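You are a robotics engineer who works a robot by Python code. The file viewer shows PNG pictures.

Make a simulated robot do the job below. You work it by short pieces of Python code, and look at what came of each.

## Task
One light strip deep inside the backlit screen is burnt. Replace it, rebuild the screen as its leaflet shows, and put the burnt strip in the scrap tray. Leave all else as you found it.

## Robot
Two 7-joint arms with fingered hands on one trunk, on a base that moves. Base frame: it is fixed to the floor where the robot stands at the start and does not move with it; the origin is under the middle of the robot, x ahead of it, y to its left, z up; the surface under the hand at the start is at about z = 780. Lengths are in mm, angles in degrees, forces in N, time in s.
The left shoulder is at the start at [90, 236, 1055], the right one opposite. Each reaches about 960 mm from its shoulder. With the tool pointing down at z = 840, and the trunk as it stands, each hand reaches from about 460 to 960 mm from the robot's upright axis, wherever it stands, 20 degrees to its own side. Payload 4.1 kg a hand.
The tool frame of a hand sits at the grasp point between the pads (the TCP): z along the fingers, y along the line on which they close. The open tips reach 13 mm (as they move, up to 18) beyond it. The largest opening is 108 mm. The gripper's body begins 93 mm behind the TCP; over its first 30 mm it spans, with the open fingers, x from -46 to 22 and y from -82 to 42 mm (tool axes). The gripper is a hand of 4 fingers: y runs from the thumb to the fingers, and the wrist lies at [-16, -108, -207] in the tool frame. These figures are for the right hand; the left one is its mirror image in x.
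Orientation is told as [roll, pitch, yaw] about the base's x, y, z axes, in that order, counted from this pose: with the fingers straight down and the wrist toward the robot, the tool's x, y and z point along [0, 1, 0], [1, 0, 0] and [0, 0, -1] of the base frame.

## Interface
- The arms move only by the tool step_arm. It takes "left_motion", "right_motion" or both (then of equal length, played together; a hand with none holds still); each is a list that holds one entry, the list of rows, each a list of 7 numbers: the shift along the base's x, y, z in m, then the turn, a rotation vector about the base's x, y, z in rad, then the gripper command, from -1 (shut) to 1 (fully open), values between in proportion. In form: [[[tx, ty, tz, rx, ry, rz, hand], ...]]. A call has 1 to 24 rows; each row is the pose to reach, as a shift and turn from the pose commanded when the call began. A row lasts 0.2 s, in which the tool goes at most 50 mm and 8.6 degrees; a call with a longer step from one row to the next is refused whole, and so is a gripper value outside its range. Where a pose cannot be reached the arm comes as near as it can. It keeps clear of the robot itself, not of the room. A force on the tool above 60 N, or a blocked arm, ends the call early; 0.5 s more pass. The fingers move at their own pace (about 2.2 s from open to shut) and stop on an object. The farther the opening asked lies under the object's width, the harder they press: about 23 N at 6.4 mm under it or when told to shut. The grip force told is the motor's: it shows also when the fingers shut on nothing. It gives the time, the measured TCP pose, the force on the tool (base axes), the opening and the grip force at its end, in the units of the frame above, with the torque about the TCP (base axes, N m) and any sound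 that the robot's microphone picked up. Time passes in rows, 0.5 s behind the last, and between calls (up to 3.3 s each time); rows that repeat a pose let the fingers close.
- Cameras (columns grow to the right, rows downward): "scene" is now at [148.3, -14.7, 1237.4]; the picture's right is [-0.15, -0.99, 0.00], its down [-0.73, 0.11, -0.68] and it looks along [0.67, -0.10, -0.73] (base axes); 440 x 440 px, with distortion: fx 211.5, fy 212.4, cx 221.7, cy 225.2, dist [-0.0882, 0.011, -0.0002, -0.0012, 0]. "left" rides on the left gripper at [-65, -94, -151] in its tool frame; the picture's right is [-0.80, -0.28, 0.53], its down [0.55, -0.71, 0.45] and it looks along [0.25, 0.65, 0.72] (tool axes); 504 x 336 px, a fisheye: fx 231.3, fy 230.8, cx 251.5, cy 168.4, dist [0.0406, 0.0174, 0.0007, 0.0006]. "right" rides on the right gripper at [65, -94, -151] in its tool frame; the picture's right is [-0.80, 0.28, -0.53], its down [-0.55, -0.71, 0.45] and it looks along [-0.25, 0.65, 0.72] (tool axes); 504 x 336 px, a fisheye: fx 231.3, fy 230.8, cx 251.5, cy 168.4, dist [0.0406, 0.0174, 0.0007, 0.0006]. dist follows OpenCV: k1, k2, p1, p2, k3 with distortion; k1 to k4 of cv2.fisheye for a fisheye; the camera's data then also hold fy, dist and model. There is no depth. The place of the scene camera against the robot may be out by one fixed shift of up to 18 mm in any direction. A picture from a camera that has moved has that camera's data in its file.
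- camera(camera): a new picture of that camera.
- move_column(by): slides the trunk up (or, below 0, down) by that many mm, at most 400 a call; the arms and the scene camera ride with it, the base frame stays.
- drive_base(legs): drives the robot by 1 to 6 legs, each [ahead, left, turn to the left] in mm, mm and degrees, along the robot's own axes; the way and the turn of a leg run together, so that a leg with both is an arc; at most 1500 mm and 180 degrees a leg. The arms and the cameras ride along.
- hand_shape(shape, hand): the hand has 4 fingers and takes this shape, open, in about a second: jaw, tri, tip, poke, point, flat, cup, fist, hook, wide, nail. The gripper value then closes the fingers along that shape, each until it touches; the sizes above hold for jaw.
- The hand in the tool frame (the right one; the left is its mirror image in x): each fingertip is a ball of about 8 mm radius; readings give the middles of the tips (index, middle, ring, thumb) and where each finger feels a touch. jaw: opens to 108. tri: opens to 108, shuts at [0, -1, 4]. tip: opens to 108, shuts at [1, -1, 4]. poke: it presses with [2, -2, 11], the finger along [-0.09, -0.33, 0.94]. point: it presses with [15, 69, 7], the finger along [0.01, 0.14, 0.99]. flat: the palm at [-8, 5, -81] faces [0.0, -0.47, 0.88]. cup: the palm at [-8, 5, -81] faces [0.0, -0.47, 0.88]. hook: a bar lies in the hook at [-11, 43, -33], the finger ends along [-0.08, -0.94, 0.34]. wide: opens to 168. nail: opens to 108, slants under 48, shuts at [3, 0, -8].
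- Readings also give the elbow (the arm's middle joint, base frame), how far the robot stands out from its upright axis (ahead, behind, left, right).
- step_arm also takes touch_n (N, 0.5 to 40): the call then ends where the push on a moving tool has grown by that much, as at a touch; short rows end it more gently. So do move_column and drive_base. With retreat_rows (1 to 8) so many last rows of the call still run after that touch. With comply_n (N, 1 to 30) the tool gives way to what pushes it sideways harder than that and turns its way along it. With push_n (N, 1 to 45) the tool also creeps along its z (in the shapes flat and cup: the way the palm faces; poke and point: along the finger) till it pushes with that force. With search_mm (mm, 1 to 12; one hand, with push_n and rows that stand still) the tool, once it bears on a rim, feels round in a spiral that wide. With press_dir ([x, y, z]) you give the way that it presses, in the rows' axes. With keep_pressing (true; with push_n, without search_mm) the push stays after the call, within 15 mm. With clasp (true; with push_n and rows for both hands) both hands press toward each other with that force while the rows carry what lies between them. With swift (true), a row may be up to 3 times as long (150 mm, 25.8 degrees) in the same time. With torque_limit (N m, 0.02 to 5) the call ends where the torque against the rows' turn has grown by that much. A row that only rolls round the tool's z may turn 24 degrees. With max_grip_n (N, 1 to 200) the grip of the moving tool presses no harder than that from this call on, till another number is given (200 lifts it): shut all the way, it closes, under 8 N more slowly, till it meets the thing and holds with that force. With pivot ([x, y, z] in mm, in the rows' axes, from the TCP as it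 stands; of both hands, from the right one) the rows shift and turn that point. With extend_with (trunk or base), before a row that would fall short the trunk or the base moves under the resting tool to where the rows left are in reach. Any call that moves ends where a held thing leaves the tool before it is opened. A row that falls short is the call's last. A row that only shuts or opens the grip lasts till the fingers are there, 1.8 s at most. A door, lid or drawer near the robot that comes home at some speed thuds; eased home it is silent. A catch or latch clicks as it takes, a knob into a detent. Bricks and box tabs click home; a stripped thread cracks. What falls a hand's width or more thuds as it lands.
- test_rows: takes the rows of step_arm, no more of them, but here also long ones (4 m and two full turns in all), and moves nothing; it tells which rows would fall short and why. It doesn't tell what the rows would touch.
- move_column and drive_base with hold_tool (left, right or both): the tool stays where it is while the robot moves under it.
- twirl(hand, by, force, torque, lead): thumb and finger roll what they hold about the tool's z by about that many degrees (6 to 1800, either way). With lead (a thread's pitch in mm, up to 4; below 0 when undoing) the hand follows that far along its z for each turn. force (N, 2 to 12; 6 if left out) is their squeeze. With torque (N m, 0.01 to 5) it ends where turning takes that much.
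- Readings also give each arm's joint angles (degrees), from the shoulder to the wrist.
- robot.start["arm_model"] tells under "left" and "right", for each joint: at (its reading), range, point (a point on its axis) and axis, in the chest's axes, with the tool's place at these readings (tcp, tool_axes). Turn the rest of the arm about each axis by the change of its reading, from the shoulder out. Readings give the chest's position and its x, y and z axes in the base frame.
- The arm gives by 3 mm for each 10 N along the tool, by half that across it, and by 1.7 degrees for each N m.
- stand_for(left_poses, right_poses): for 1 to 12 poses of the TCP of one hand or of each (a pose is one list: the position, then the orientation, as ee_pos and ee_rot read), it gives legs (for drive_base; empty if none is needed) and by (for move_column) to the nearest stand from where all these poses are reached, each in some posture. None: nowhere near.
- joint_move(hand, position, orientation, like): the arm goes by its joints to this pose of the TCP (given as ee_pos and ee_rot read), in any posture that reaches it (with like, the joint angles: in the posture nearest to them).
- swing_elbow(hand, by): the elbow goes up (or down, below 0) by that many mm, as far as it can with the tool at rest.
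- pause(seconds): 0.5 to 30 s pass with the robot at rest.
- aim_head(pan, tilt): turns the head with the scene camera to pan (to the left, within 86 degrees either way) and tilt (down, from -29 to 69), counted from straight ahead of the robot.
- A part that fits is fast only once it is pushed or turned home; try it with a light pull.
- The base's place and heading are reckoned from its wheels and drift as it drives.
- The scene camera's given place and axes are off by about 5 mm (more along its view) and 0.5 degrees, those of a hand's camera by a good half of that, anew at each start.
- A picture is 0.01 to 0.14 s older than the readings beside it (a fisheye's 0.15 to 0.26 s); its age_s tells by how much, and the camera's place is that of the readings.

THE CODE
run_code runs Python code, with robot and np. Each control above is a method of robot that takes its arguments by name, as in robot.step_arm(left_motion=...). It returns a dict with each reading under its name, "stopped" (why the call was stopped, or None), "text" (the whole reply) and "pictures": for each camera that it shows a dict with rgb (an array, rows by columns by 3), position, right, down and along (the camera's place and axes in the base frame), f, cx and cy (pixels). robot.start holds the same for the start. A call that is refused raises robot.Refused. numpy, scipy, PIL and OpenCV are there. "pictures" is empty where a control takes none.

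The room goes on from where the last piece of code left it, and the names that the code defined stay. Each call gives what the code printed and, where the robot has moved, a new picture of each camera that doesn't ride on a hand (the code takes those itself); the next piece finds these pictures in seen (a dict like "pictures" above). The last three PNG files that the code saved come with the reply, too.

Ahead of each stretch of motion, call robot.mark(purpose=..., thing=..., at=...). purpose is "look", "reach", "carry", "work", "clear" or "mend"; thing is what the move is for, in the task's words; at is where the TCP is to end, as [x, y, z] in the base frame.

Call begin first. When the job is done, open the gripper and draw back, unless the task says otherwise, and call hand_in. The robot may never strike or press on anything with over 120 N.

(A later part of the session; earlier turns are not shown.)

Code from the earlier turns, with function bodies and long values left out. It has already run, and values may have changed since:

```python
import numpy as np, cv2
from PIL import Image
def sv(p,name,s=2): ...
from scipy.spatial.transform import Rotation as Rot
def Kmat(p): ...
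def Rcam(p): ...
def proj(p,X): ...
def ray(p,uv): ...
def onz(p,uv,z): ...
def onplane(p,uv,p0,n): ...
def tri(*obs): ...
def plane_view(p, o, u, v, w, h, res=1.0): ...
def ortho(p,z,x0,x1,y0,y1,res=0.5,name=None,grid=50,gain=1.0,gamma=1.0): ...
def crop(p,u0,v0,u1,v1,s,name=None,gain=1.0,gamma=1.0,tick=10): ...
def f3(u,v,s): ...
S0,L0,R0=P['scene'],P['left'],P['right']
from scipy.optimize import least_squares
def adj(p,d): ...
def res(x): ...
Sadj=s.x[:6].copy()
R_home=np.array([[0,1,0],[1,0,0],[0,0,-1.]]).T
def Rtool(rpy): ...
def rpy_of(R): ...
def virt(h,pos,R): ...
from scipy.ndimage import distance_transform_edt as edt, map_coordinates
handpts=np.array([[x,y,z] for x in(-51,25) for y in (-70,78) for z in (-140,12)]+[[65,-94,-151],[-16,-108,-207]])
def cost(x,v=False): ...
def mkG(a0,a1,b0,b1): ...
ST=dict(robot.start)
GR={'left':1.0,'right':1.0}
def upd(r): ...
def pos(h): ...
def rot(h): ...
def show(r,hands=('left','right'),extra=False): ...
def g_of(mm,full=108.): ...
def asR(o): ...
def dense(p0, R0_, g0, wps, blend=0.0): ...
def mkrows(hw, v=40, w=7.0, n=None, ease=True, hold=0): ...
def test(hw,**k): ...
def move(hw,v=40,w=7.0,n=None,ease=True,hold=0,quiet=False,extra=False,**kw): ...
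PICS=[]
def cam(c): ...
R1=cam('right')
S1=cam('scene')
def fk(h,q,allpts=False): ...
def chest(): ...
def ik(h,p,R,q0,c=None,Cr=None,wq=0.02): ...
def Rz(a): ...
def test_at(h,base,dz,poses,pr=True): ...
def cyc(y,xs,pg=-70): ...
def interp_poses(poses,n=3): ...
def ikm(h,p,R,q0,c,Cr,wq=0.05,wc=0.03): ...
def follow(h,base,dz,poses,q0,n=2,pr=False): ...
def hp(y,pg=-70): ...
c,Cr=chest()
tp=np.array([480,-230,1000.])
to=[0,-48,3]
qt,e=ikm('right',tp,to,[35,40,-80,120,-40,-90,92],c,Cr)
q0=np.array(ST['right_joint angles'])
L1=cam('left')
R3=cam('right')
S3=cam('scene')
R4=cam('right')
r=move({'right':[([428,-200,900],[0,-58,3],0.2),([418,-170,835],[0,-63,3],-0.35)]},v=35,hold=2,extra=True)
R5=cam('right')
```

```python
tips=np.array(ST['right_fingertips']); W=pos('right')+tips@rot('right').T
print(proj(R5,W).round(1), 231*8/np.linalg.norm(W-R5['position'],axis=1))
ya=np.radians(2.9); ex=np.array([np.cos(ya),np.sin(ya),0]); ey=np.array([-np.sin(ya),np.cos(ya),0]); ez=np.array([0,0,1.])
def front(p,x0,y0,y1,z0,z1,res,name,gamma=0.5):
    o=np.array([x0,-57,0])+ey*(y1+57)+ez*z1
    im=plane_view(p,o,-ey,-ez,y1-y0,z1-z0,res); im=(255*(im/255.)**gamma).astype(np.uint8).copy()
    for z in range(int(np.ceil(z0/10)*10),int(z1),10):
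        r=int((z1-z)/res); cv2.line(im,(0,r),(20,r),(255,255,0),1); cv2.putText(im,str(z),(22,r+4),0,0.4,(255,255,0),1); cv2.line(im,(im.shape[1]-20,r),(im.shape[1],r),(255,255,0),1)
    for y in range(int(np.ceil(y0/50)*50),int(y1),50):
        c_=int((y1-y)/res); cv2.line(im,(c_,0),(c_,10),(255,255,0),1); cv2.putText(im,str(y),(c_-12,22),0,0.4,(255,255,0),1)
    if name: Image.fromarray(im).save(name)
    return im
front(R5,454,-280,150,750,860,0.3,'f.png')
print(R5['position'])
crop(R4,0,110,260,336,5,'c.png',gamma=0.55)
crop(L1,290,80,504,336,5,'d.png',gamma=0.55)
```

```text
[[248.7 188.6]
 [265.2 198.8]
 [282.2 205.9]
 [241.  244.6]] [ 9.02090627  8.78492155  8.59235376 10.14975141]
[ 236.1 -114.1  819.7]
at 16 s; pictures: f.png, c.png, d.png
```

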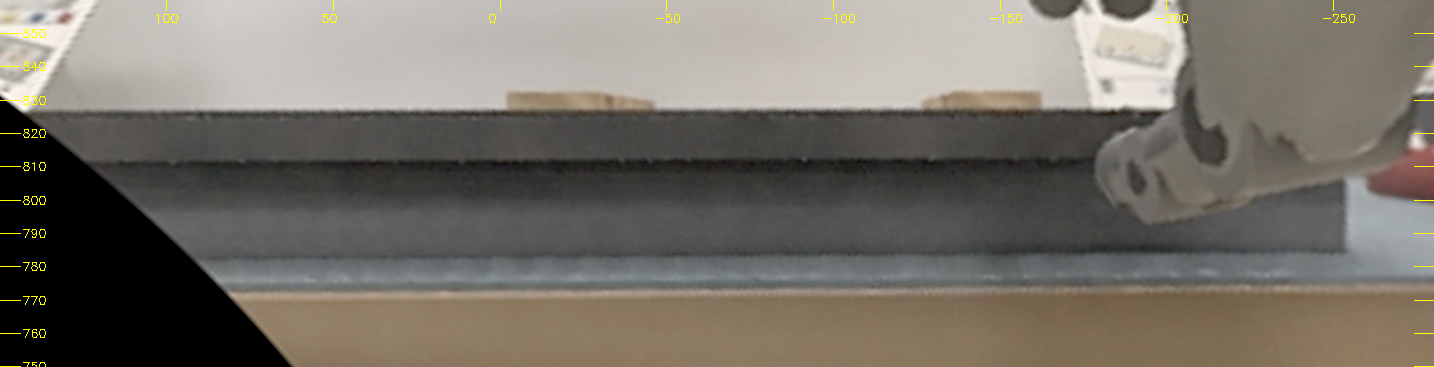

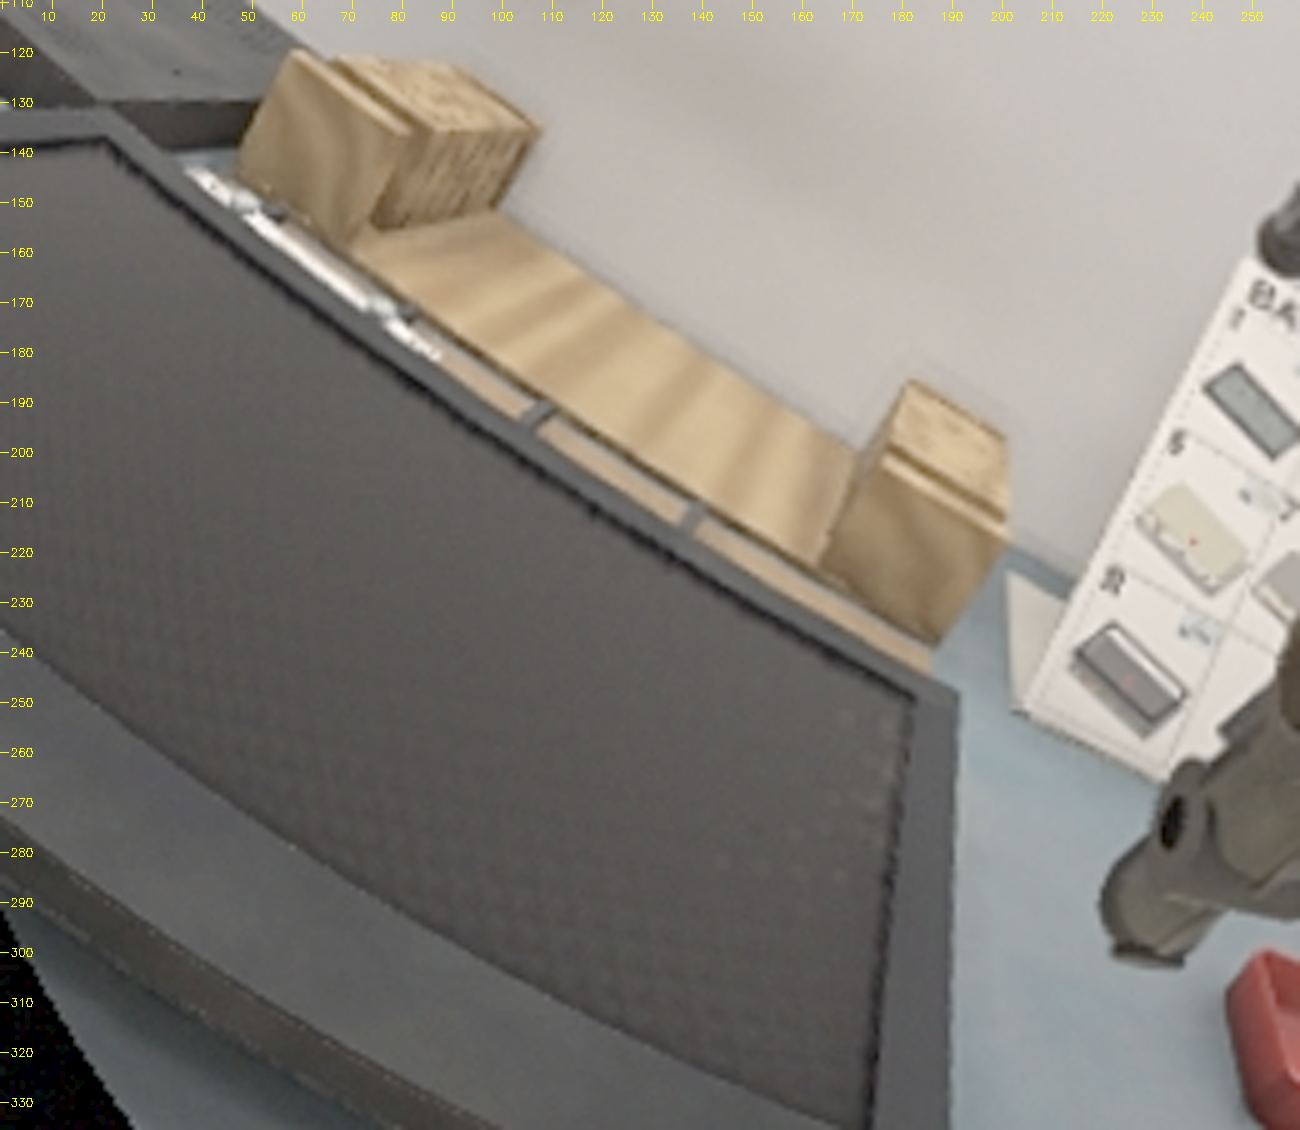

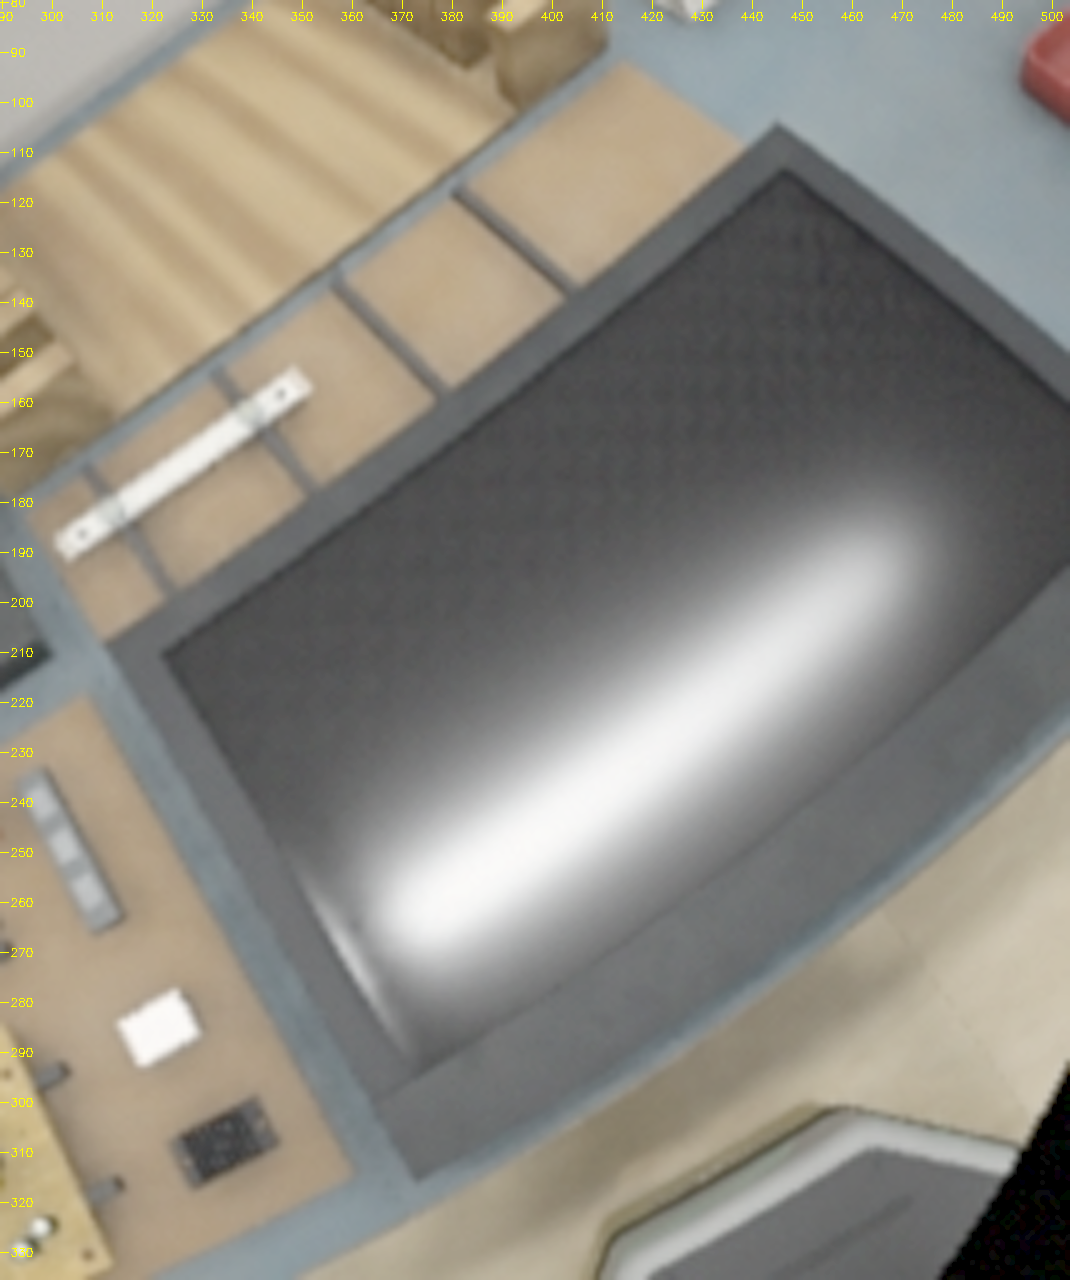

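```python
from scipy.ndimage import gaussian_filter
def unadj(p): # raw scene picture from one adjusted with Sadj
    q=dict(p); q['position']=p['position']-Sadj[:3]; R=Rot.from_rotvec(np.radians(Sadj[3:6])).as_matrix().T
    for k in ['right','down','along']: q[k]=R@p[k]
    return q
def mount(p,m,e=None):
    q=dict(p); Rc=Rcam(p); U,_,Vt=np.linalg.svd(Rc); Rc=U@Vt
    q['position']=p['position']+Rc.T@m[:3]
    Rn=Rot.from_rotvec(np.radians(m[3:6])).as_matrix()@Rc
    if e is not None:
        q['position']=q['position']+e[:3]; Rn=Rot.from_rotvec(np.radians(e[3:6])).as_matrix()@Rn
    q['right'],q['down'],q['along']=Rn; return q
def find_edge(p,A,B,n=20,rng=3.0,sign=0,minc=4,t0=0.05,t1=0.95,mask=None,ch=None):
    img=p['rgb'].astype(float); A=np.array(A,float);B=np.array(B,float)
    img=np.sqrt(img/255)*255
    ts=np.linspace(t0,t1,n); X=A+(B-A)*ts[:,None]; uv=proj(p,X); d=proj(p,X+(B-A)*1e-3)-uv; d/=np.linalg.norm(d,axis=1)[:,None]+1e-12
    nn=np.c_[-d[:,1],d[:,0]]; s=np.arange(-rng-1,rng+1.01,0.25); out=[]
    H,W=img.shape[:2]
    for t,u,dd,n_ in zip(ts,uv,d,nn):
        if not(4<u[0]<W-5 and 4<u[1]<H-5): continue
        if p['model']=='fisheye' and np.hypot(u[0]-251.5,u[1]-168.4)>272: continue
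        if mask is not None and not mask[int(u[1]),int(u[0])]: continue
        pts=u+s[:,None,None]*n_+np.arange(-2,2.1,1)[None,:,None]*dd
        pr=np.stack([map_coordinates(img[...,k],[pts[...,1],pts[...,0]],order=1,mode='nearest').mean(1) for k in range(3)],-1)
        g=(pr[4:]-pr[:-4]); sm=s[2:-2]
        gm=np.linalg.norm(g,axis=1)/1.73 if sign==0 else sign*g.mean(1)
        if ch is not None: gm=g@np.array(ch,float)*(sign or 1)
        i=np.argmax(gm)
        if gm[i]<minc or i<2 or i>len(gm)-3: continue
        lo,hi=max(0,i-4),min(len(gm),i+5); w=np.maximum(gm[lo:hi]-0.5*gm[i],0); o=(sm[lo:hi]*w).sum()/w.sum()
        out.append((t,u+o*n_,n_))
    return out
views={'S0':(S0,'s'),'S3':(unadj(S3),'s'),'L0':(L0,'l'),'L1':(L1,'l'),'R0':(R0,'r'),'R4':(R4,'r'),'R5':(R5,'r'),'R1':(R1,'r'),'S1':(unadj(S1),'s')}
pobs={
'ofl':{'S0':(138.8,188.7),'L0':(258.8,159),'R0':(17.2,48.8),'L1':(310.3,208.7),'R4':(20.5,131.3)},
'ofr':{'S0':(271,172.3),'L0':(452,14.8),'R0':(195.6,160.5),'L1':(445.2,104),'R4':(191.2,248.2)},
'ifl':{'L0':(273.8,161.2),'R0':(14.8,56.8),'L1':(321.5,210.5),'R4':(21.3,137.2),'S0':(144.5,191.5)},
'ifr':{'L0':(455.6,22.8),'R0':(181.3,163.6),'L1':(446.3,113),'R4':(182.8,248.5),'S0':(268.3,175.8)},
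'onr':{'R0':(124.3,318.7),'S0':(309.8,233)},'onl':{'L1':(372.7,316),'S0':(132.3,262)},
'inl':{'L0':(355.6,303.5),'L1':(373.5,293),'S0':(141.5,247.8)},'inr':{'R0':(120,286.7),'S0':(296,223),'R4':(172.7,335.5)},
'rkRtl':{'R0':(198.3,92.5),'S0':(241.5,148),'R4':(175.5,201),'R5':(195,193)},
'rkRtr':{'R0':(229.3,112.5),'S0':(261,146.5),'R4':(201,217),'R5':(227.7,210)},
'rkLtl':{'R0':(60.7,10.5),'S0':(137.3,159),'L0':(223.8,111.8),'R4':(57.7,119.8),'R5':(91.3,117.8)},
'rkLtr':{'R0':(85.5,23.7),'S0':(159.3,157),'L0':(255,85.7),'R4':(79,137)},
'rkRbr':{'R0':(214,131),'S0':(258.7,163.3),'R4':(187,238.5),'L0':(404,14.3),'L1':(411,88.5)},
'mat':{'S0':(260.7,166),'L0':(408.3,15.5),'R0':(210.8,133.6),'L1':(414.3,91.7)},
'h1':{'L0':(259.7,135.3),'R0':(51,46.5),'L1':(306,186.3)},
'h2':{'L0':(317,93.3),'R0':(91.7,73),'L1':(345.7,158.3)},
'lfbl':{'S0':(273,165.3),'R0':(228.8,148.8),'R4':(204.5,252)},
'lftr':{'R1':f3(750,172,3),'S1':(364,79.3)},'lfbr':{'R1':f3(627,783,3),'S1':(362.3,155.3),'R4':f3(789,753,2.5)},
'tray_c':{'R5':(275.5,287)},
}
pobs.pop('tray_c')
pn=list(pobs); vn=list(views)
def bez(g):
    cx,cy,yw,zt,W,D,wi,df,dn,sk,te,zt0=g
    e1=np.array([np.cos(np.radians(yw)),np.sin(np.radians(yw)),0]); e2=np.array([-e1[1],e1[0],0]); o=np.array([cx,cy,zt])
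    F=lambda a,b,z=0: o+a*e1+b*e2+z*ez
    return dict(ofl=F(D/2,W/2),ofr=F(D/2,-W/2),onl=F(-D/2,W/2),onr=F(-D/2,-W/2),ifl=F(D/2-df,W/2-wi),ifr=F(D/2-df,-W/2+wi),inl=F(-D/2+dn,W/2-wi),inr=F(-D/2+dn,-W/2+wi),
      snl=F(-D/2,W/2,-sk),snr=F(-D/2,-W/2,-sk),tl=F(-D/2-te,200,zt0-zt),tr=F(-D/2-te,-500,zt0-zt))
g0=np.array([590,-50,2.9,828,432,275,19,19,37,14,18,780.])
fpn=[n for n in pn if n not in bez(g0)]
Xf=np.array([tri(*[(views[v][0] if views[v][1]!='s' else adj(views[v][0],Sadj),uv) for v,uv in pobs[n].items()])[0] for n in fpn])
EO=[]
tipobs=[(R5,W[0],(247.3,186.3)),(R5,W[1],(264,197))]
def unpack(x):
    M=dict(zip('slr',x[:18].reshape(3,6))); E=x[18:18+6*len(vn)].reshape(-1,6); k=18+6*len(vn)
    return M,E,x[k:k+12],x[k+12:].reshape(-1,3)
def resid(x):
    M,E,g,X=unpack(x); B=bez(g); B.update(dict(zip(fpn,X)))
    C={v:mount(views[v][0],M[views[v][1]],E[i]) for i,v in enumerate(vn)}; r=[]
    for n in pn:
        for v,uv in pobs[n].items(): r+=list((proj(C[v],B[n])-uv)/0.6)
    for v,a,b,ts,uv,nn in EO:
        r+=list(((proj(C[v],B[a]+(B[b]-B[a])*ts[:,None])-uv)*nn).sum(1)/0.6)
    for p,w,uv in tipobs: r+=list((proj(mount(p,M['r']),w)-uv)/1.2)
    r+=list(M['s'][:3]/12)+list(M['s'][3:]/0.35)
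    for k in 'lr': r+=list(M[k][:3]/2)+list(M[k][3:]/0.22)
    r+=list((E/np.array([.5,.5,.5,.1,.1,.1])).ravel())
    r+=[(g[11]-780)/3,(g[9]-14)/5,(g[10]-18)/10]
    return np.array(r)
x=np.r_[np.zeros(18+6*len(vn)),g0,Xf.ravel()]
x=least_squares(resid,x,loss='soft_l1').x
for it in range(2):
    M,E,g,X=unpack(x); B=bez(g); C={v:mount(views[v][0],M[views[v][1]],E[i]) for i,v in enumerate(vn)}; EO=[]
    for v,es in {'S0':['ofl ofr','tl tr'],'S3':['ofl ofr','tl tr','ofl onl'],'L0':['ofl ofr','ofl onl','onl onr'],'L1':['ofl ofr','ofl onl','onl onr','ofr onr'],'R0':['ofl ofr','ofr onr','onl onr'],'R4':['ofl ofr','ofr onr'],'R5':['onl onr','snl snr','tl tr']}.items():
        for e in es:
            a,b=e.split(); o=find_edge(C[v],B[a],B[b],rng=4 if it==0 else 2,t1=0.72 if v=='R5' and a!='tl' else .95)
            if o: EO.append((v,a,b,np.array([k[0] for k in o]),np.array([k[1] for k in o]),np.array([k[2] for k in o])))
    s=least_squares(resid,x,loss='soft_l1'); x=s.x
M,E,g,X=unpack(x); np.set_printoptions(suppress=True,precision=2,linewidth=160)
print(M); print(E); print(g); print(dict(zip(fpn,X.round(1)))); print({k:v.round(1) for k,v in bez(g).items()}); print(np.std(s.fun))
```

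```text
{'s': array([-14.  ,  12.41,   9.11,  -0.92,   0.4 ,  -0.04]), 'l': array([-1.89,  1.88,  3.21,  0.19,  0.35,  0.21]), 'r': array([ 0.11,  1.29, -0.34,  0.07, -0.46, -0.05])}
[[-0.62 -0.04  0.2  -0.01 -0.08 -0.01]
 [ 0.47 -0.01 -0.13 -0.08  0.02 -0.01]
 [-0.1   0.35  0.06  0.1   0.13  0.02]
 [ 0.13 -0.15 -0.14 -0.05 -0.05  0.01]
 [ 0.03  0.04  0.01  0.01 -0.03 -0.03]
 [-0.05 -0.07  0.05 -0.17  0.06  0.14]
 [ 0.04 -0.06 -0.01  0.18 -0.09 -0.07]
 [-0.05 -0.08  0.09 -0.01 -0.03 -0.01]
 [ 0.05  0.06 -0.07  0.05  0.1   0.02]]
[592.99 -46.29   3.51 826.63 440.74 286.48  21.32  22.29  40.9   14.57  19.01 777.93]
{'rkRtl': array([ 874.9, -179.5,  857.2]), 'rkRtr': array([ 880.7, -258.7,  855.5]), 'rkLtl': array([848.8, 197.3, 857.1]), 'rkLtr': array([857.9, 121.4, 854.8]), 'rkRbr': array([ 880. , -257.4,  783.5]), 'mat': array([ 863.2, -255.1,  785.9]), 'h1': array([799.8, 169.3, 796. ]), 'h2': array([802.4,  36.6, 798.5]), 'lfbl': array([ 858.2, -309.7,  784.6]), 'lftr': array([1030.3, -714.7, 1051.1]), 'lfbr': array([ 880., -726.,  790.])}
{'ofl': array([722.5, 182.4, 826.6]), 'ofr': array([ 749.4, -257.5,  826.6]), 'onl': array([436.5, 164.9, 826.6]), 'onr': array([ 463.5, -275. ,  826.6]), 'ifl': array([701.5, 159.8, 826.6]), 'ifr': array([ 725.9, -237.6,  826.6]), 'inl': array([478.7, 146.1, 826.6]), 'inr': array([ 503. , -251.2,  826.6]), 'snl': array([436.5, 164.9, 812.1]), 'snr': array([ 463.5, -275. ,  812.1]), 'tl': array([418.8, 143.4, 777.9]), 'tr': array([ 461.7, -555.3,  777.9])}
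1.067328243644048
at 16 s; pictures: none, as the robot has not moved
```

```python
B=bez(g); B.update(dict(zip(fpn,X))); C={v:mount(views[v][0],M[views[v][1]],E[i]) for i,v in enumerate(vn)}
for n in pn: print(n,{v:tuple((proj(C[v],B[n])-uv).round(1).tolist()) for v,uv in pobs[n].items()})
for v,a,b,ts,uv,nn in EO:
    d=((proj(C[v],B[a]+(B[b]-B[a])*ts[:,None])-uv)*nn).sum(1); print(v,a,b,len(ts),d.mean().round(2),d.std().round(2),d[[0,-1]].round(1))
for p,w,uv in tipobs: print(proj(mount(p,M['r']),w)-uv)
```

```text
ofl {'S0': (0.3, -0.6), 'L0': (-0.9, 0.3), 'R0': (-0.3, -1.2), 'L1': (-0.3, -0.3), 'R4': (0.7, 0.4)}
ofr {'S0': (-0.5, -0.6), 'L0': (-1.3, -0.2), 'R0': (1.0, 0.1), 'L1': (-0.2, -0.1), 'R4': (0.4, -0.5)}
ifl {'L0': (0.1, -0.7), 'R0': (-0.3, 0.7), 'L1': (0.2, 0.0), 'R4': (-0.6, 0.2), 'S0': (1.0, -0.1)}
ifr {'L0': (-1.0, 0.8), 'R0': (0.3, -0.0), 'L1': (0.1, 0.4), 'R4': (-0.7, -0.6), 'S0': (-1.3, 0.1)}
onr {'R0': (-1.4, 3.0), 'S0': (1.2, -0.6)}
onl {'L1': (0.9, 2.7), 'S0': (-1.1, 1.0)}
inl {'L0': (-0.9, -0.5), 'L1': (-0.5, 2.6), 'S0': (0.1, -0.4)}
inr {'R0': (-0.2, 0.3), 'S0': (0.4, -0.6), 'R4': (0.6, 1.0)}
rkRtl {'R0': (-0.5, -1.1), 'S0': (-0.2, 0.2), 'R4': (0.1, 0.1), 'R5': (9.2, 1.7)}
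rkRtr {'R0': (-0.2, -0.3), 'S0': (0.2, 0.1), 'R4': (0.6, 0.4), 'R5': (-0.4, -0.2)}
rkLtl {'R0': (0.1, -0.1), 'S0': (-0.0, 1.1), 'L0': (0.0, -0.7), 'R4': (-0.2, -0.0), 'R5': (-0.2, -0.1)}
rkLtr {'R0': (0.2, 0.4), 'S0': (-0.0, 0.4), 'L0': (-0.1, -0.1), 'R4': (0.0, -0.6)}
rkRbr {'R0': (0.1, 0.1), 'S0': (0.1, 0.3), 'R4': (-0.1, 0.0), 'L0': (-0.5, -0.4), 'L1': (0.3, 0.3)}
mat {'S0': (-1.2, -0.8), 'L0': (-0.2, 0.0), 'R0': (0.0, 0.7), 'L1': (0.3, -0.1)}
h1 {'L0': (0.1, 0.0), 'R0': (0.1, -0.1), 'L1': (-0.0, 0.1)}
h2 {'L0': (-0.5, 0.1), 'R0': (0.1, 0.0), 'L1': (0.9, -0.0)}
lfbl {'S0': (-0.0, -0.0), 'R0': (0.5, 0.7), 'R4': (-0.8, -0.5)}
lftr {'R1': (0.2, -0.1), 'S1': (-0.5, 0.5)}
lfbr {'R1': (0.1, 0.1), 'S1': (-0.1, -0.2), 'R4': (-0.1, 0.0)}
S0 ofl ofr 16 -0.03 1.1 [ 2.4 -0.5]
S0 tl tr 17 0.35 0.37 [-0.2  0.6]
S3 ofl ofr 20 0.22 0.06 [0.1 0.2]
S3 tl tr 19 -0.13 1.01 [-0.6 -0.6]
S3 ofl onl 20 -0.0 0.11 [ 0.1 -0.2]
L0 ofl ofr 19 0.05 0.06 [0.1 0. ]
L0 ofl onl 19 -0.04 0.09 [-0.2  0.1]
L0 onl onr 7 0.21 0.19 [-0.1  0.4]
L1 ofl ofr 20 0.05 0.1 [ 0.1 -0.1]
L1 ofl onl 20 0.0 0.14 [0.1 0.3]
L1 onl onr 13 -0.22 0.15 [-0.1 -0.2]
L1 ofr onr 12 -0.05 0.04 [-0. -0.]
R0 ofl ofr 20 0.07 0.38 [1.7 0. ]
R0 ofr onr 20 0.0 0.14 [ 0.  -0.1]
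R0 onl onr 8 -0.22 0.28 [-0.1 -0.8]
R4 ofl ofr 19 -0.01 0.24 [ 0.7 -0.3]
R4 ofr onr 16 0.03 0.14 [ 0.1 -0.2]
R5 onl onr 18 0.02 0.15 [ 0.3 -0.2]
R5 snl snr 17 0.0 0.18 [ 0.3 -0.3]
R5 tl tr 15 0.3 0.83 [-0.1  0.9]
[-0.52  0.52]
[-0.73 -0.  ]
at 16 s; pictures: none, as the robot has not moved
```

```python
def overlay(p,segs,box,s,name=None,gamma=0.6,pts=None,dots=True,gain=1.0):
    u0,v0,u1,v1=box; im=crop(p,u0,v0,u1,v1,s,None,gamma=gamma,gain=gain)
    for sg in segs:
        A,B_=np.array(sg[0],float),np.array(sg[1],float); col=sg[2] if len(sg)>2 else (255,0,0)
        n=max(3,int(np.linalg.norm(B_-A)/5))
        uv=(proj(p,A+(B_-A)*np.linspace(0,1,n)[:,None])-[u0,v0]+.5)*s
        for a in uv:
            if np.all(np.abs(a)<5000): cv2.circle(im,(int(a[0]),int(a[1])),1,col,-1)
    if pts is not None:
        for a in (proj(p,np.array(pts,float)).reshape(-1,2)-[u0,v0]+.5)*s:
            if np.all(np.abs(a)<5000): cv2.drawMarker(im,(int(a[0]),int(a[1])),(0,255,0),cv2.MARKER_CROSS,12,1)
    if name: Image.fromarray(im).save(name)
    return im
def bsegs(B): return [(B[a],B[b]) for a,b in [('ofl','ofr'),('ofr','onr'),('onr','onl'),('onl','ofl'),('ifl','ifr'),('ifr','inr'),('inr','inl'),('inl','ifl')]]+[(B['tl'],B['tr'],(0,255,0))]
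overlay(C['R0'],bsegs(B),(0,230,160,336),7,'c.png')
overlay(C['L1'],bsegs(B),(340,190,504,336),7,'d.png')
```

```text
at 16 s; pictures: c.png, d.png
```

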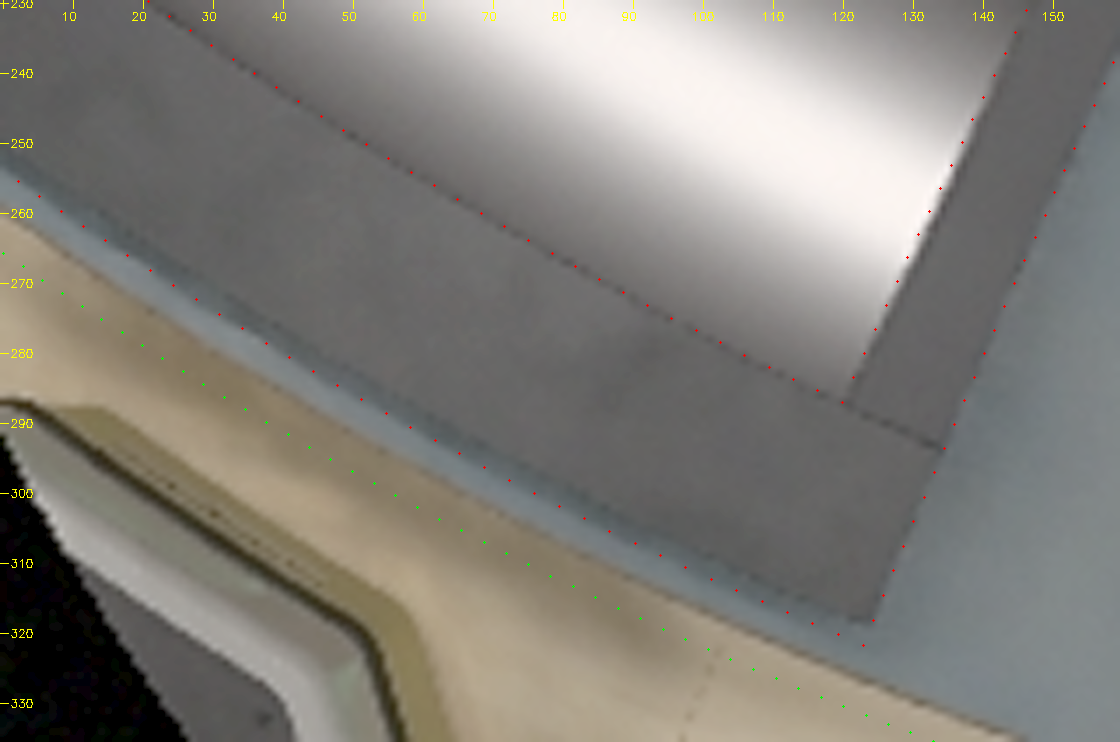

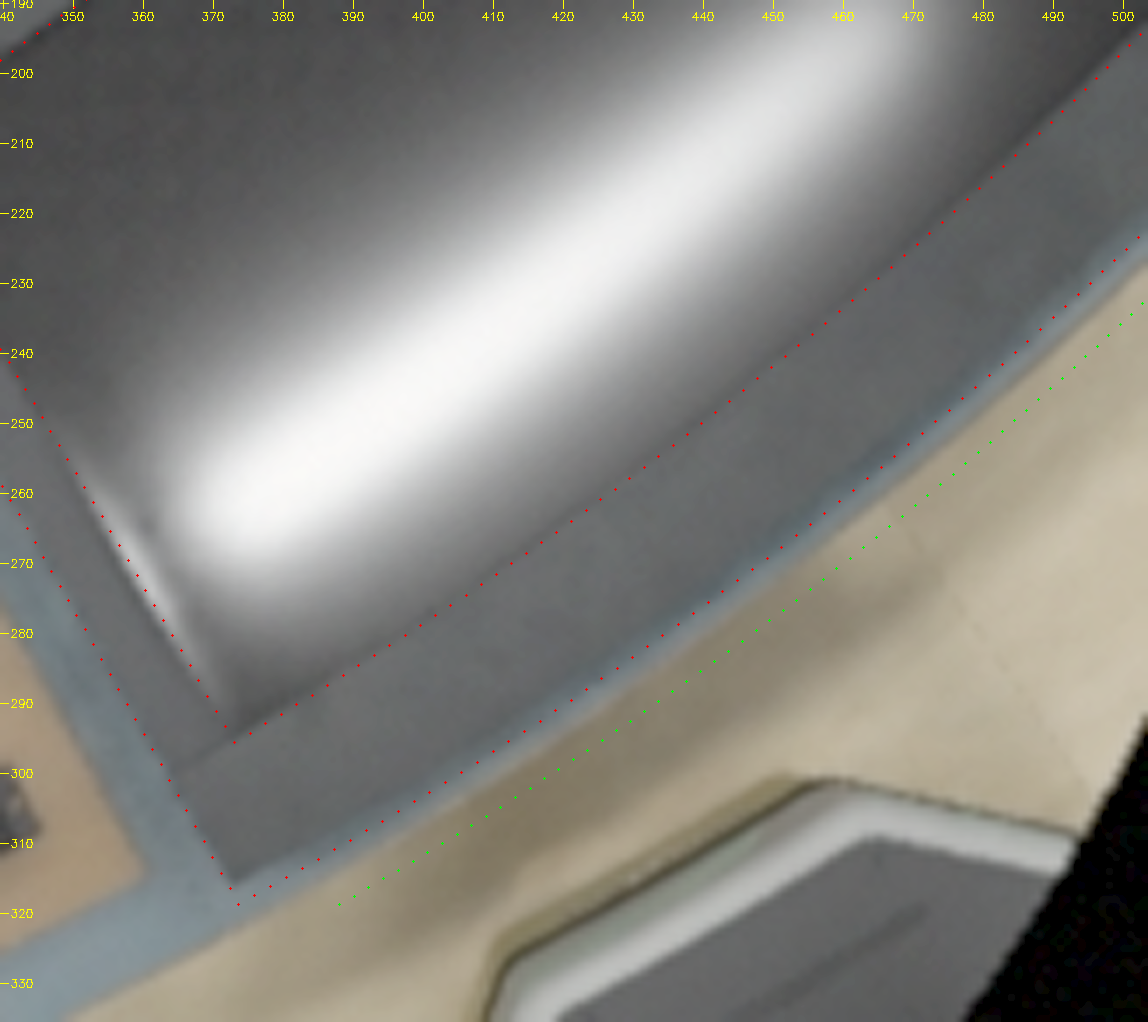

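```python
pobs['rkRtl'].pop('R5'); pobs['inl']['L1']=(373.5,295.3)
k=18+6*len(vn); x[k+5]-=4; x[k]+=2; x[k+8]-=4; x[k+10]=12
for it in range(3):
    M,E,g,X=unpack(x); B=bez(g); C={v:mount(views[v][0],M[views[v][1]],E[i]) for i,v in enumerate(vn)}; EO=[]
    for v,es in {'S0':['ofl ofr','tl tr'],'S3':['ofl ofr','tl tr','ofl onl'],'L0':['ofl ofr','ofl onl'],'L1':['ofl ofr','ofl onl','ofr onr','tl tr'],'R0':['ofl ofr','ofr onr','tl tr'],'R4':['ofl ofr','ofr onr'],'R5':['onl onr','snl snr','tl tr']}.items():
        for e in es:
            a,b=e.split()
            if a=='tl':
                o=max([find_edge(C[v],B[a],B[b],rng=4,ch=[1,0,-1],sign=sg,minc=8,t1=0.6 if v=='R5' else .95) for sg in (1,)],key=len)
            else: o=find_edge(C[v],B[a],B[b],rng=2,t1=0.72 if v=='R5' else .95,t0=0.12)
            if o: EO.append((v,a,b,np.array([k[0] for k in o]),np.array([k[1] for k in o]),np.array([k[2] for k in o])))
    s=least_squares(resid,x,loss='soft_l1'); x=s.x
M,E,g,X=unpack(x); B=bez(g); B.update(dict(zip(fpn,X))); C={v:mount(views[v][0],M[views[v][1]],E[i]) for i,v in enumerate(vn)}
print(M); print(E); print(g); print({k:v.round(1).tolist() for k,v in B.items()}); print(np.std(s.fun))
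for v,a,b,ts,uv,nn in EO:
    d=((proj(C[v],B[a]+(B[b]-B[a])*ts[:,None])-uv)*nn).sum(1); print(v,a,b,len(ts),d.mean().round(2),d.std().round(2),d[[0,-1]].round(1))
for n in pn[:8]: print(n,{v:tuple((proj(C[v],B[n])-uv).round(1).tolist()) for v,uv in pobs[n].items()})
```

```text
{'s': array([-13.13,  -0.28,  10.42,  -0.08,   0.3 ,   0.15]), 'l': array([-0.83,  0.84,  6.12,  0.17,  0.14,  0.14]), 'r': array([ 0.29,  1.36,  2.02,  0.09, -0.36, -0.04])}
[[-0.01 -0.   -0.04  0.01 -0.03 -0.  ]
 [-0.   -0.01  0.05 -0.03  0.01  0.  ]
 [ 0.1   0.25 -0.15  0.03  0.18  0.02]
 [-0.04 -0.13  0.06 -0.   -0.08  0.  ]
 [-0.03  0.11 -0.13  0.03 -0.01 -0.06]
 [-0.06 -0.1   0.09 -0.11  0.01  0.13]
 [ 0.04 -0.09  0.17  0.04 -0.07 -0.04]
 [-0.02 -0.02  0.02  0.   -0.01  0.  ]
 [ 0.02  0.03 -0.02  0.01  0.03  0.01]]
[595.42 -47.36   3.42 827.58 438.19 278.99  21.08  21.75  36.39  14.89  15.97 777.66]
{'ofl': [721.6, 179.7, 827.6], 'ofr': [747.7, -257.7, 827.6], 'onl': [443.1, 163.0, 827.6], 'onr': [469.2, -274.4, 827.6], 'ifl': [701.1, 157.3, 827.6], 'ifr': [724.8, -238.0, 827.6], 'inl': [480.7, 144.2, 827.6], 'inr': [504.3, -251.2, 827.6], 'snl': [443.1, 163.0, 812.7], 'snr': [469.2, -274.4, 812.7], 'tl': [428.3, 143.0, 777.7], 'tr': [470.0, -555.7, 777.7], 'rkRtl': [873.6, -180.8, 856.7], 'rkRtr': [878.3, -257.8, 856.1], 'rkLtl': [846.8, 194.4, 857.4], 'rkLtr': [856.3, 118.9, 854.9], 'rkRbr': [877.5, -257.2, 784.3], 'mat': [861.1, -255.0, 786.5], 'h1': [798.2, 166.2, 797.1], 'h2': [801.3, 34.9, 798.9], 'lfbl': [856.9, -308.9, 784.8], 'lftr': [1037.4, -717.7, 1049.4], 'lfbr': [881.1, -726.3, 789.6]}
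0.4594736287165516
S0 ofl ofr 14 -0.12 0.11 [-0.2  0. ]
S0 tl tr 20 -0.04 0.21 [-0.1  0.2]
S3 ofl ofr 20 -0.04 0.11 [-0.1  0.1]
S3 tl tr 20 0.03 0.12 [0.2 0.2]
S3 ofl onl 20 0.0 0.12 [ 0.2 -0.2]
L0 ofl ofr 20 0.11 0.05 [0.2 0.1]
L0 ofl onl 19 -0.02 0.1 [ 0.1 -0. ]
L1 ofl ofr 20 -0.01 0.1 [-0.1 -0.1]
L1 ofl onl 20 -0.04 0.18 [0. 0.]
L1 ofr onr 11 -0.03 0.03 [-0.1  0. ]
L1 tl tr 9 0.12 0.08 [0.2 0. ]
R0 ofl ofr 20 0.04 0.09 [-0.1  0.2]
R0 ofr onr 20 -0.01 0.21 [-0.4  0.1]
R0 tl tr 7 -0.09 0.13 [0.  0.1]
R4 ofl ofr 20 -0.02 0.17 [ 0.2 -0.3]
R4 ofr onr 16 0.01 0.13 [-0.1 -0.1]
R5 onl onr 20 -0.01 0.05 [ 0.1 -0. ]
R5 snl snr 19 -0.0 0.08 [-0.  -0.1]
R5 tl tr 17 0.01 0.13 [-0.1 -0. ]
ofl {'S0': (0.3, -0.3), 'L0': (-1.0, 0.4), 'R0': (-0.4, -1.3), 'L1': (-0.3, -0.3), 'R4': (0.7, 0.3)}
ofr {'S0': (-0.1, -0.1), 'L0': (-0.5, -0.7), 'R0': (1.1, 0.3), 'L1': (-0.2, -0.2), 'R4': (0.5, -0.3)}
ifl {'L0': (0.0, -0.7), 'R0': (-0.3, 0.4), 'L1': (0.1, -0.1), 'R4': (-0.5, 0.1), 'S0': (1.0, 0.2)}
ifr {'L0': (-0.3, 0.2), 'R0': (0.5, 0.0), 'L1': (0.0, 0.2), 'R4': (-0.6, -0.5), 'S0': (-1.0, 0.6)}
onr {'R0': (-0.3, -0.3), 'S0': (-0.0, -0.2)}
onl {'L1': (-0.3, 0.2), 'S0': (-0.7, 0.6)}
inl {'L0': (-0.5, -0.2), 'L1': (-0.7, -0.3), 'S0': (0.2, 0.6)}
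inr {'R0': (-0.1, -0.1), 'S0': (0.2, 0.8), 'R4': (0.5, 0.6)}
at 16 s; pictures: none, as the robot has not moved
```

```python
MNT={'scene':M['s'].copy(),'left':M['l'].copy(),'right':M['r'].copy()}
def cam(c):
    raw=robot.camera(camera=c)['pictures'][c]; p=mount(raw,MNT[c]); p['raw']=raw; PICS.append((c,p)); return p
SC=np.array([595.42,-47.36,0]); SY=3.42
e1=Rz(SY)[:,0]; e2=Rz(SY)[:,1]
def S(a,b,z): return SC+a*e1+b*e2+z*ez
def Sinv(X):
    X=np.asarray(X,float); return np.stack([(X-SC)@e1,(X-SC)@e2,X[...,2]],-1)
R3c=mount(unadj(R3) if False else R3,MNT['right'])
print('slots',Sinv(onz(C['R0'],[(229.3,112.5),(230.5,108.5),(235,101),(237.5,95.5),(239.7,91),(242,86.5),(244.5,82),(246.7,77.5),(249,73.5),(250.5,71)],856)).round(0))
print({k:Sinv(B[k]).round(0).tolist() for k in fpn})
def hp2(y,xs,pg=-70): return [([xs,y,1130],[0,0,3]),([715,y,1100],[0,-12,3]),([590,y,1050],[0,-32,3]),([495,y,960],[0,-55,3]),([465,y,820],[0,pg,3]),([425,y,835],[0,pg,3])]
for base in ([150,60,0],[150,140,0],[170,200,-5],[110,80,15]):
  for dz in (300,380):
    o=[follow('right',base,dz,hp2(y,xs),[85,25,-60,50,50,-60,50]) for y,xs in ((-170,1025),(-50,1040),(50,930))]
    print(base,dz,' | '.join('%.0f j%d:%d'%(a[0],np.argmin(a[1])+1,a[1].min()) for a in o))
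crop(R3,0,195,60,336,8,'c.png',gamma=0.8)
```

```text
slots [[ 269. -228.  856.]
 [ 282. -226.  856.]
 [ 314. -227.  856.]
 [ 337. -226.  856.]
 [ 358. -226.  856.]
 [ 380. -225.  856.]
 [ 404. -225.  856.]
 [ 429. -225.  856.]
 [ 454. -225.  856.]
 [ 471. -225.  856.]]
{'rkRtl': [270.0, -150.0, 857.0], 'rkRtr': [270.0, -227.0, 856.0], 'rkLtl': [265.0, 226.0, 857.0], 'rkLtr': [270.0, 150.0, 855.0], 'rkRbr': [269.0, -226.0, 784.0], 'mat': [253.0, -223.0, 786.0], 'h1': [215.0, 201.0, 797.0], 'h2': [210.0, 70.0, 799.0], 'lfbl': [245.0, -277.0, 785.0], 'lftr': [401.0, -696.0, 1049.0], 'lfbr': [245.0, -695.0, 790.0]}
[150, 60, 0] 300 6 j4:0 | 0 j4:2 | 0 j6:6
[150, 60, 0] 380 0 j4:9 | 0 j4:12 | 0 j6:17
[150, 140, 0] 300 0 j4:2 | 5 j4:0 | 0 j4:3
[150, 140, 0] 380 0 j7:4 | 0 j4:9 | 0 j4:13
[170, 200, -5] 300 0 j4:5 | 3 j4:0 | 0 j4:0
[170, 200, -5] 380 0 j4:14 | 0 j4:9 | 0 j4:10
[110, 80, 15] 300 5 j4:0 | 4 j4:0 | 0 j4:3
[110, 80, 15] 380 0 j7:8 | 0 j4:8 | 0 j4:13
at 16 s; pictures: c.png
```

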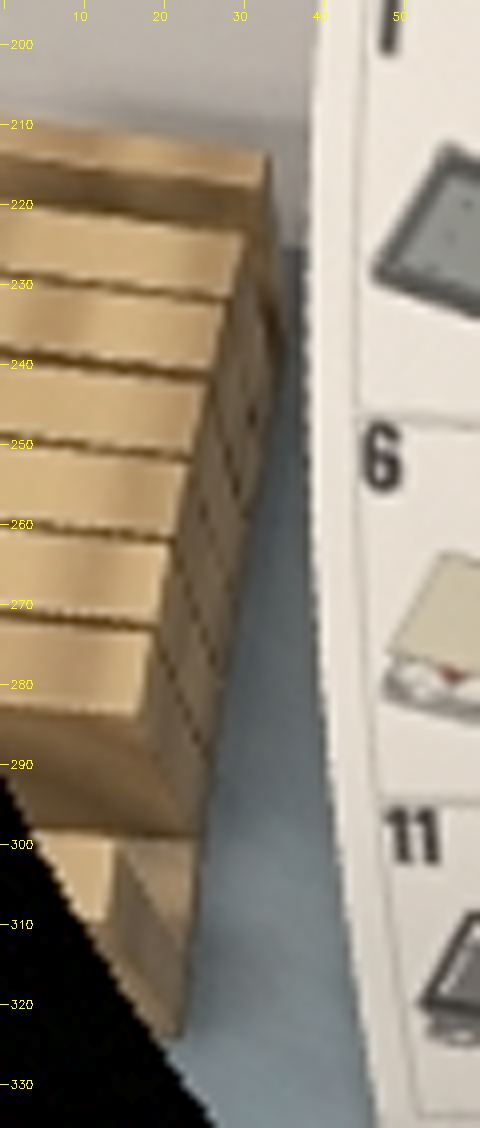

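```python
def O(pitch,dyaw=0,roll=0): return Rz(SY+dyaw)@Rot.from_euler('y',pitch,degrees=True).as_matrix()@Rot.from_euler('x',roll,degrees=True).as_matrix()@R_home
def tipsS(h): return Sinv(pos(h)+np.array(ST[h+'_fingertips'])@rot(h).T).round(1)
def shape(h,s):
    r=upd(robot.hand_shape(shape=s,hand=h)); GR[h]=1.0; return r
robot.mark(purpose='reach',thing='bezel of the screen',at=list(S(-123,1,824)))
r=shape('right','tri'); print(r['right_fingertips'],r['right_opening'])
Rg=O(-27); zt=Rg[:,2]
pg=S(-122,1,825)
wp=[(S(-165,-60,862),O(-45),0.4),(pg-zt*16,Rg,g_of(46))]
test({'right':wp})
r=move({'right':wp},v=25,w=6,hold=2,extra=True); print(tipsS('right'))
R6=cam('right'); sv(R6,'r.png',3); L3=cam('left')
ortho(C['S0'],803,560,760,-680,-380,0.3,'o.png')
```

```text
[[8.7, 57.2, 5.5], [-10.7, 59.6, 5.5], [-26.8, -7.5, -57.6], [-6.7, -60.7, 1.7]] 105.9
7 rows; every row is in reach
right fingertips at the last pose, as now bent (base frame): [[520.0, -41.0, 858.0], [523.0, -60.0, 860.0], [436.0, -82.0, 884.0], [414.0, -63.0, 808.0]]
t 19.8 stopped: None
  right [466.9, -53.4, 837.8] [0.1, -27.0, 3.2] F [-0.9, -0.5, 1.0] T [-0.03, 0.01, -0.04] open 44.7 gf 0.0
    tips [[8.8, 30.6, 4.4], [-8.7, 30.3, 4.2], [-27.9, -8.6, -59.3], [-2.1, -30.1, 2.9]] q [12.9, 29.3, -73.8, 113.7, -43.9, -75.8, 85.0] elb [166.1, -395.8, 956.7]
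  * left_mean force : [0.05, 0.09, -0.21]
  * right_mean force : [0.02, 0.26, -0.06]
  * right joints allow a turn about the tool's z of : [80.0, -150.0]
[[ -99.4   10.3  847.8]
 [ -99.8   -7.2  847.8]
 [-163.3  -26.2  886.7]
 [-154.2   -0.4  821.5]]
at 20 s; pictures: scene, r.png, o.png
```

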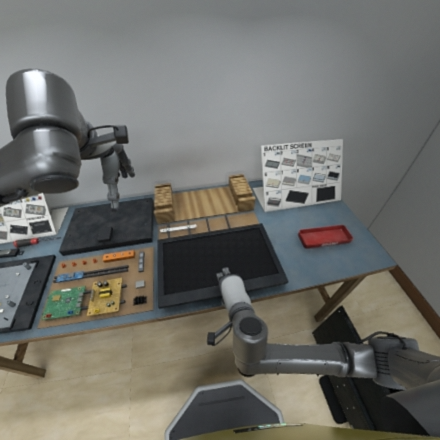

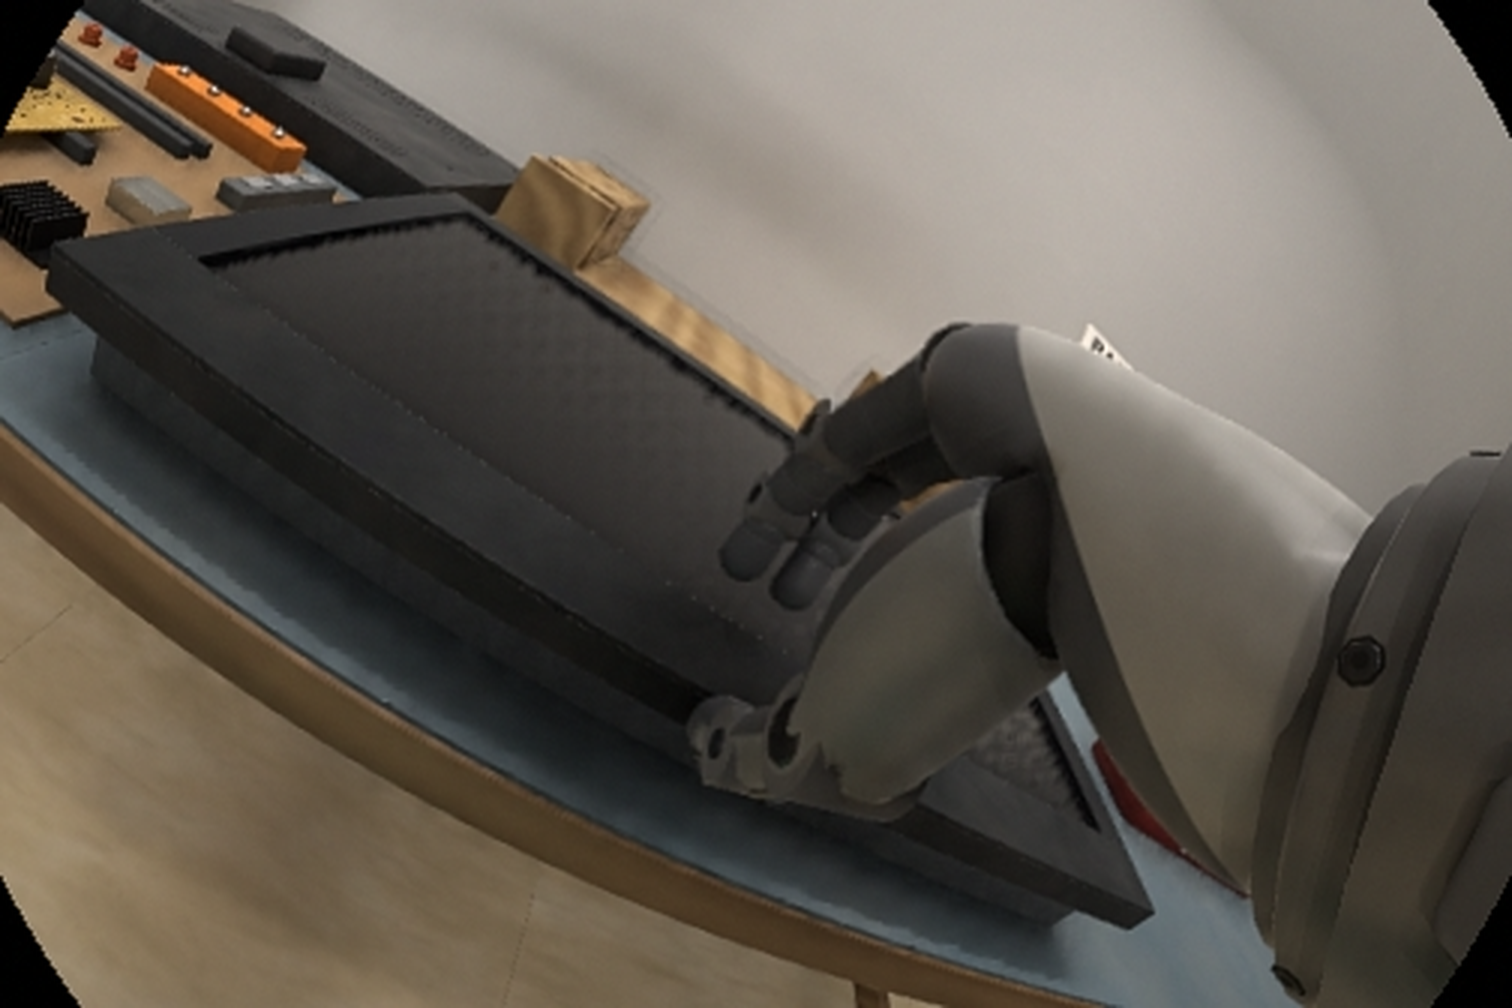

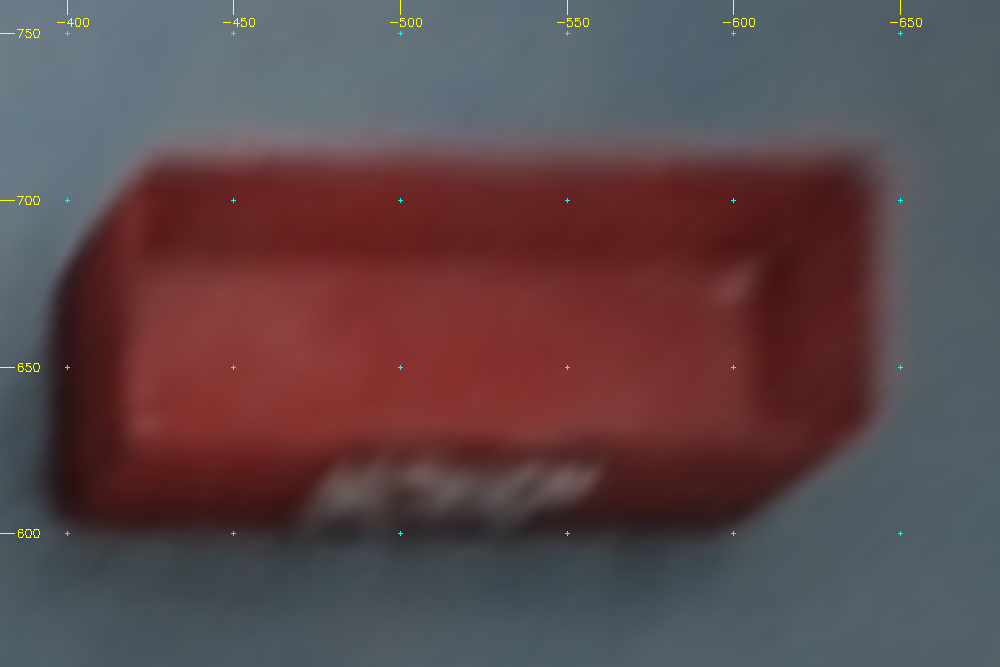

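```python
sg=bsegs(B)+[(B['snl'],B['snr'],(0,255,255)),(B['ifl']-3*ez,B['inl']-3*ez,(0,255,255))]
overlay(R6,sg,(0,50,280,280),5,'c.png',gamma=0.55)
print('chassis corners',Sinv(onz(R6,[f3(92,372,3),f3(1050,925,3)],779)))
print('table edge',Sinv(onz(R6,[f3(0,423,3),f3(500,782,3),f3(900,950,3)],779)))
for p,pts in ((C['R0'],[f3(622,572,2.5),f3(815,672,2.5),f3(804,756,2.5)]),(C['R4'],[f3(630,752,2.5),f3(808,815,2.5)]),(C['S0'],[(322,180.5),(369.5,177.5),(383.3,190)])):
    print(onz(p,pts,803).round(0))
print(tri((C['R0'],f3(815,672,2.5)),(C['R4'],f3(808,815,2.5)),(C['S0'],(371,177.7))))
print(tri((C['R0'],f3(804,756,2.5)),(C['R5'],f3(1115,910,3)),(C['S0'],(383.3,190))))
```

```text
chassis corners [[-117.64  214.81  779.  ]
 [-117.14 -219.48  779.  ]]
table edge [[-157.64  209.96  779.  ]
 [-159.36   36.34  779.  ]
 [-157.7  -110.36  779.  ]]
[[ 698. -409.  803.]
 [ 702. -632.  803.]
 [ 622. -634.  803.]]
[[ 704. -419.  803.]
 [ 714. -647.  803.]]
[[ 711. -440.  803.]
 [ 709. -637.  803.]
 [ 634. -641.  803.]]
(array([ 696.5, -625.9,  812. ]), [3.1, 1.0, 2.5])
(array([ 619.8, -624.9,  812.1]), [1.3, 1.4, 2.6])
at 20 s; pictures: c.png
```

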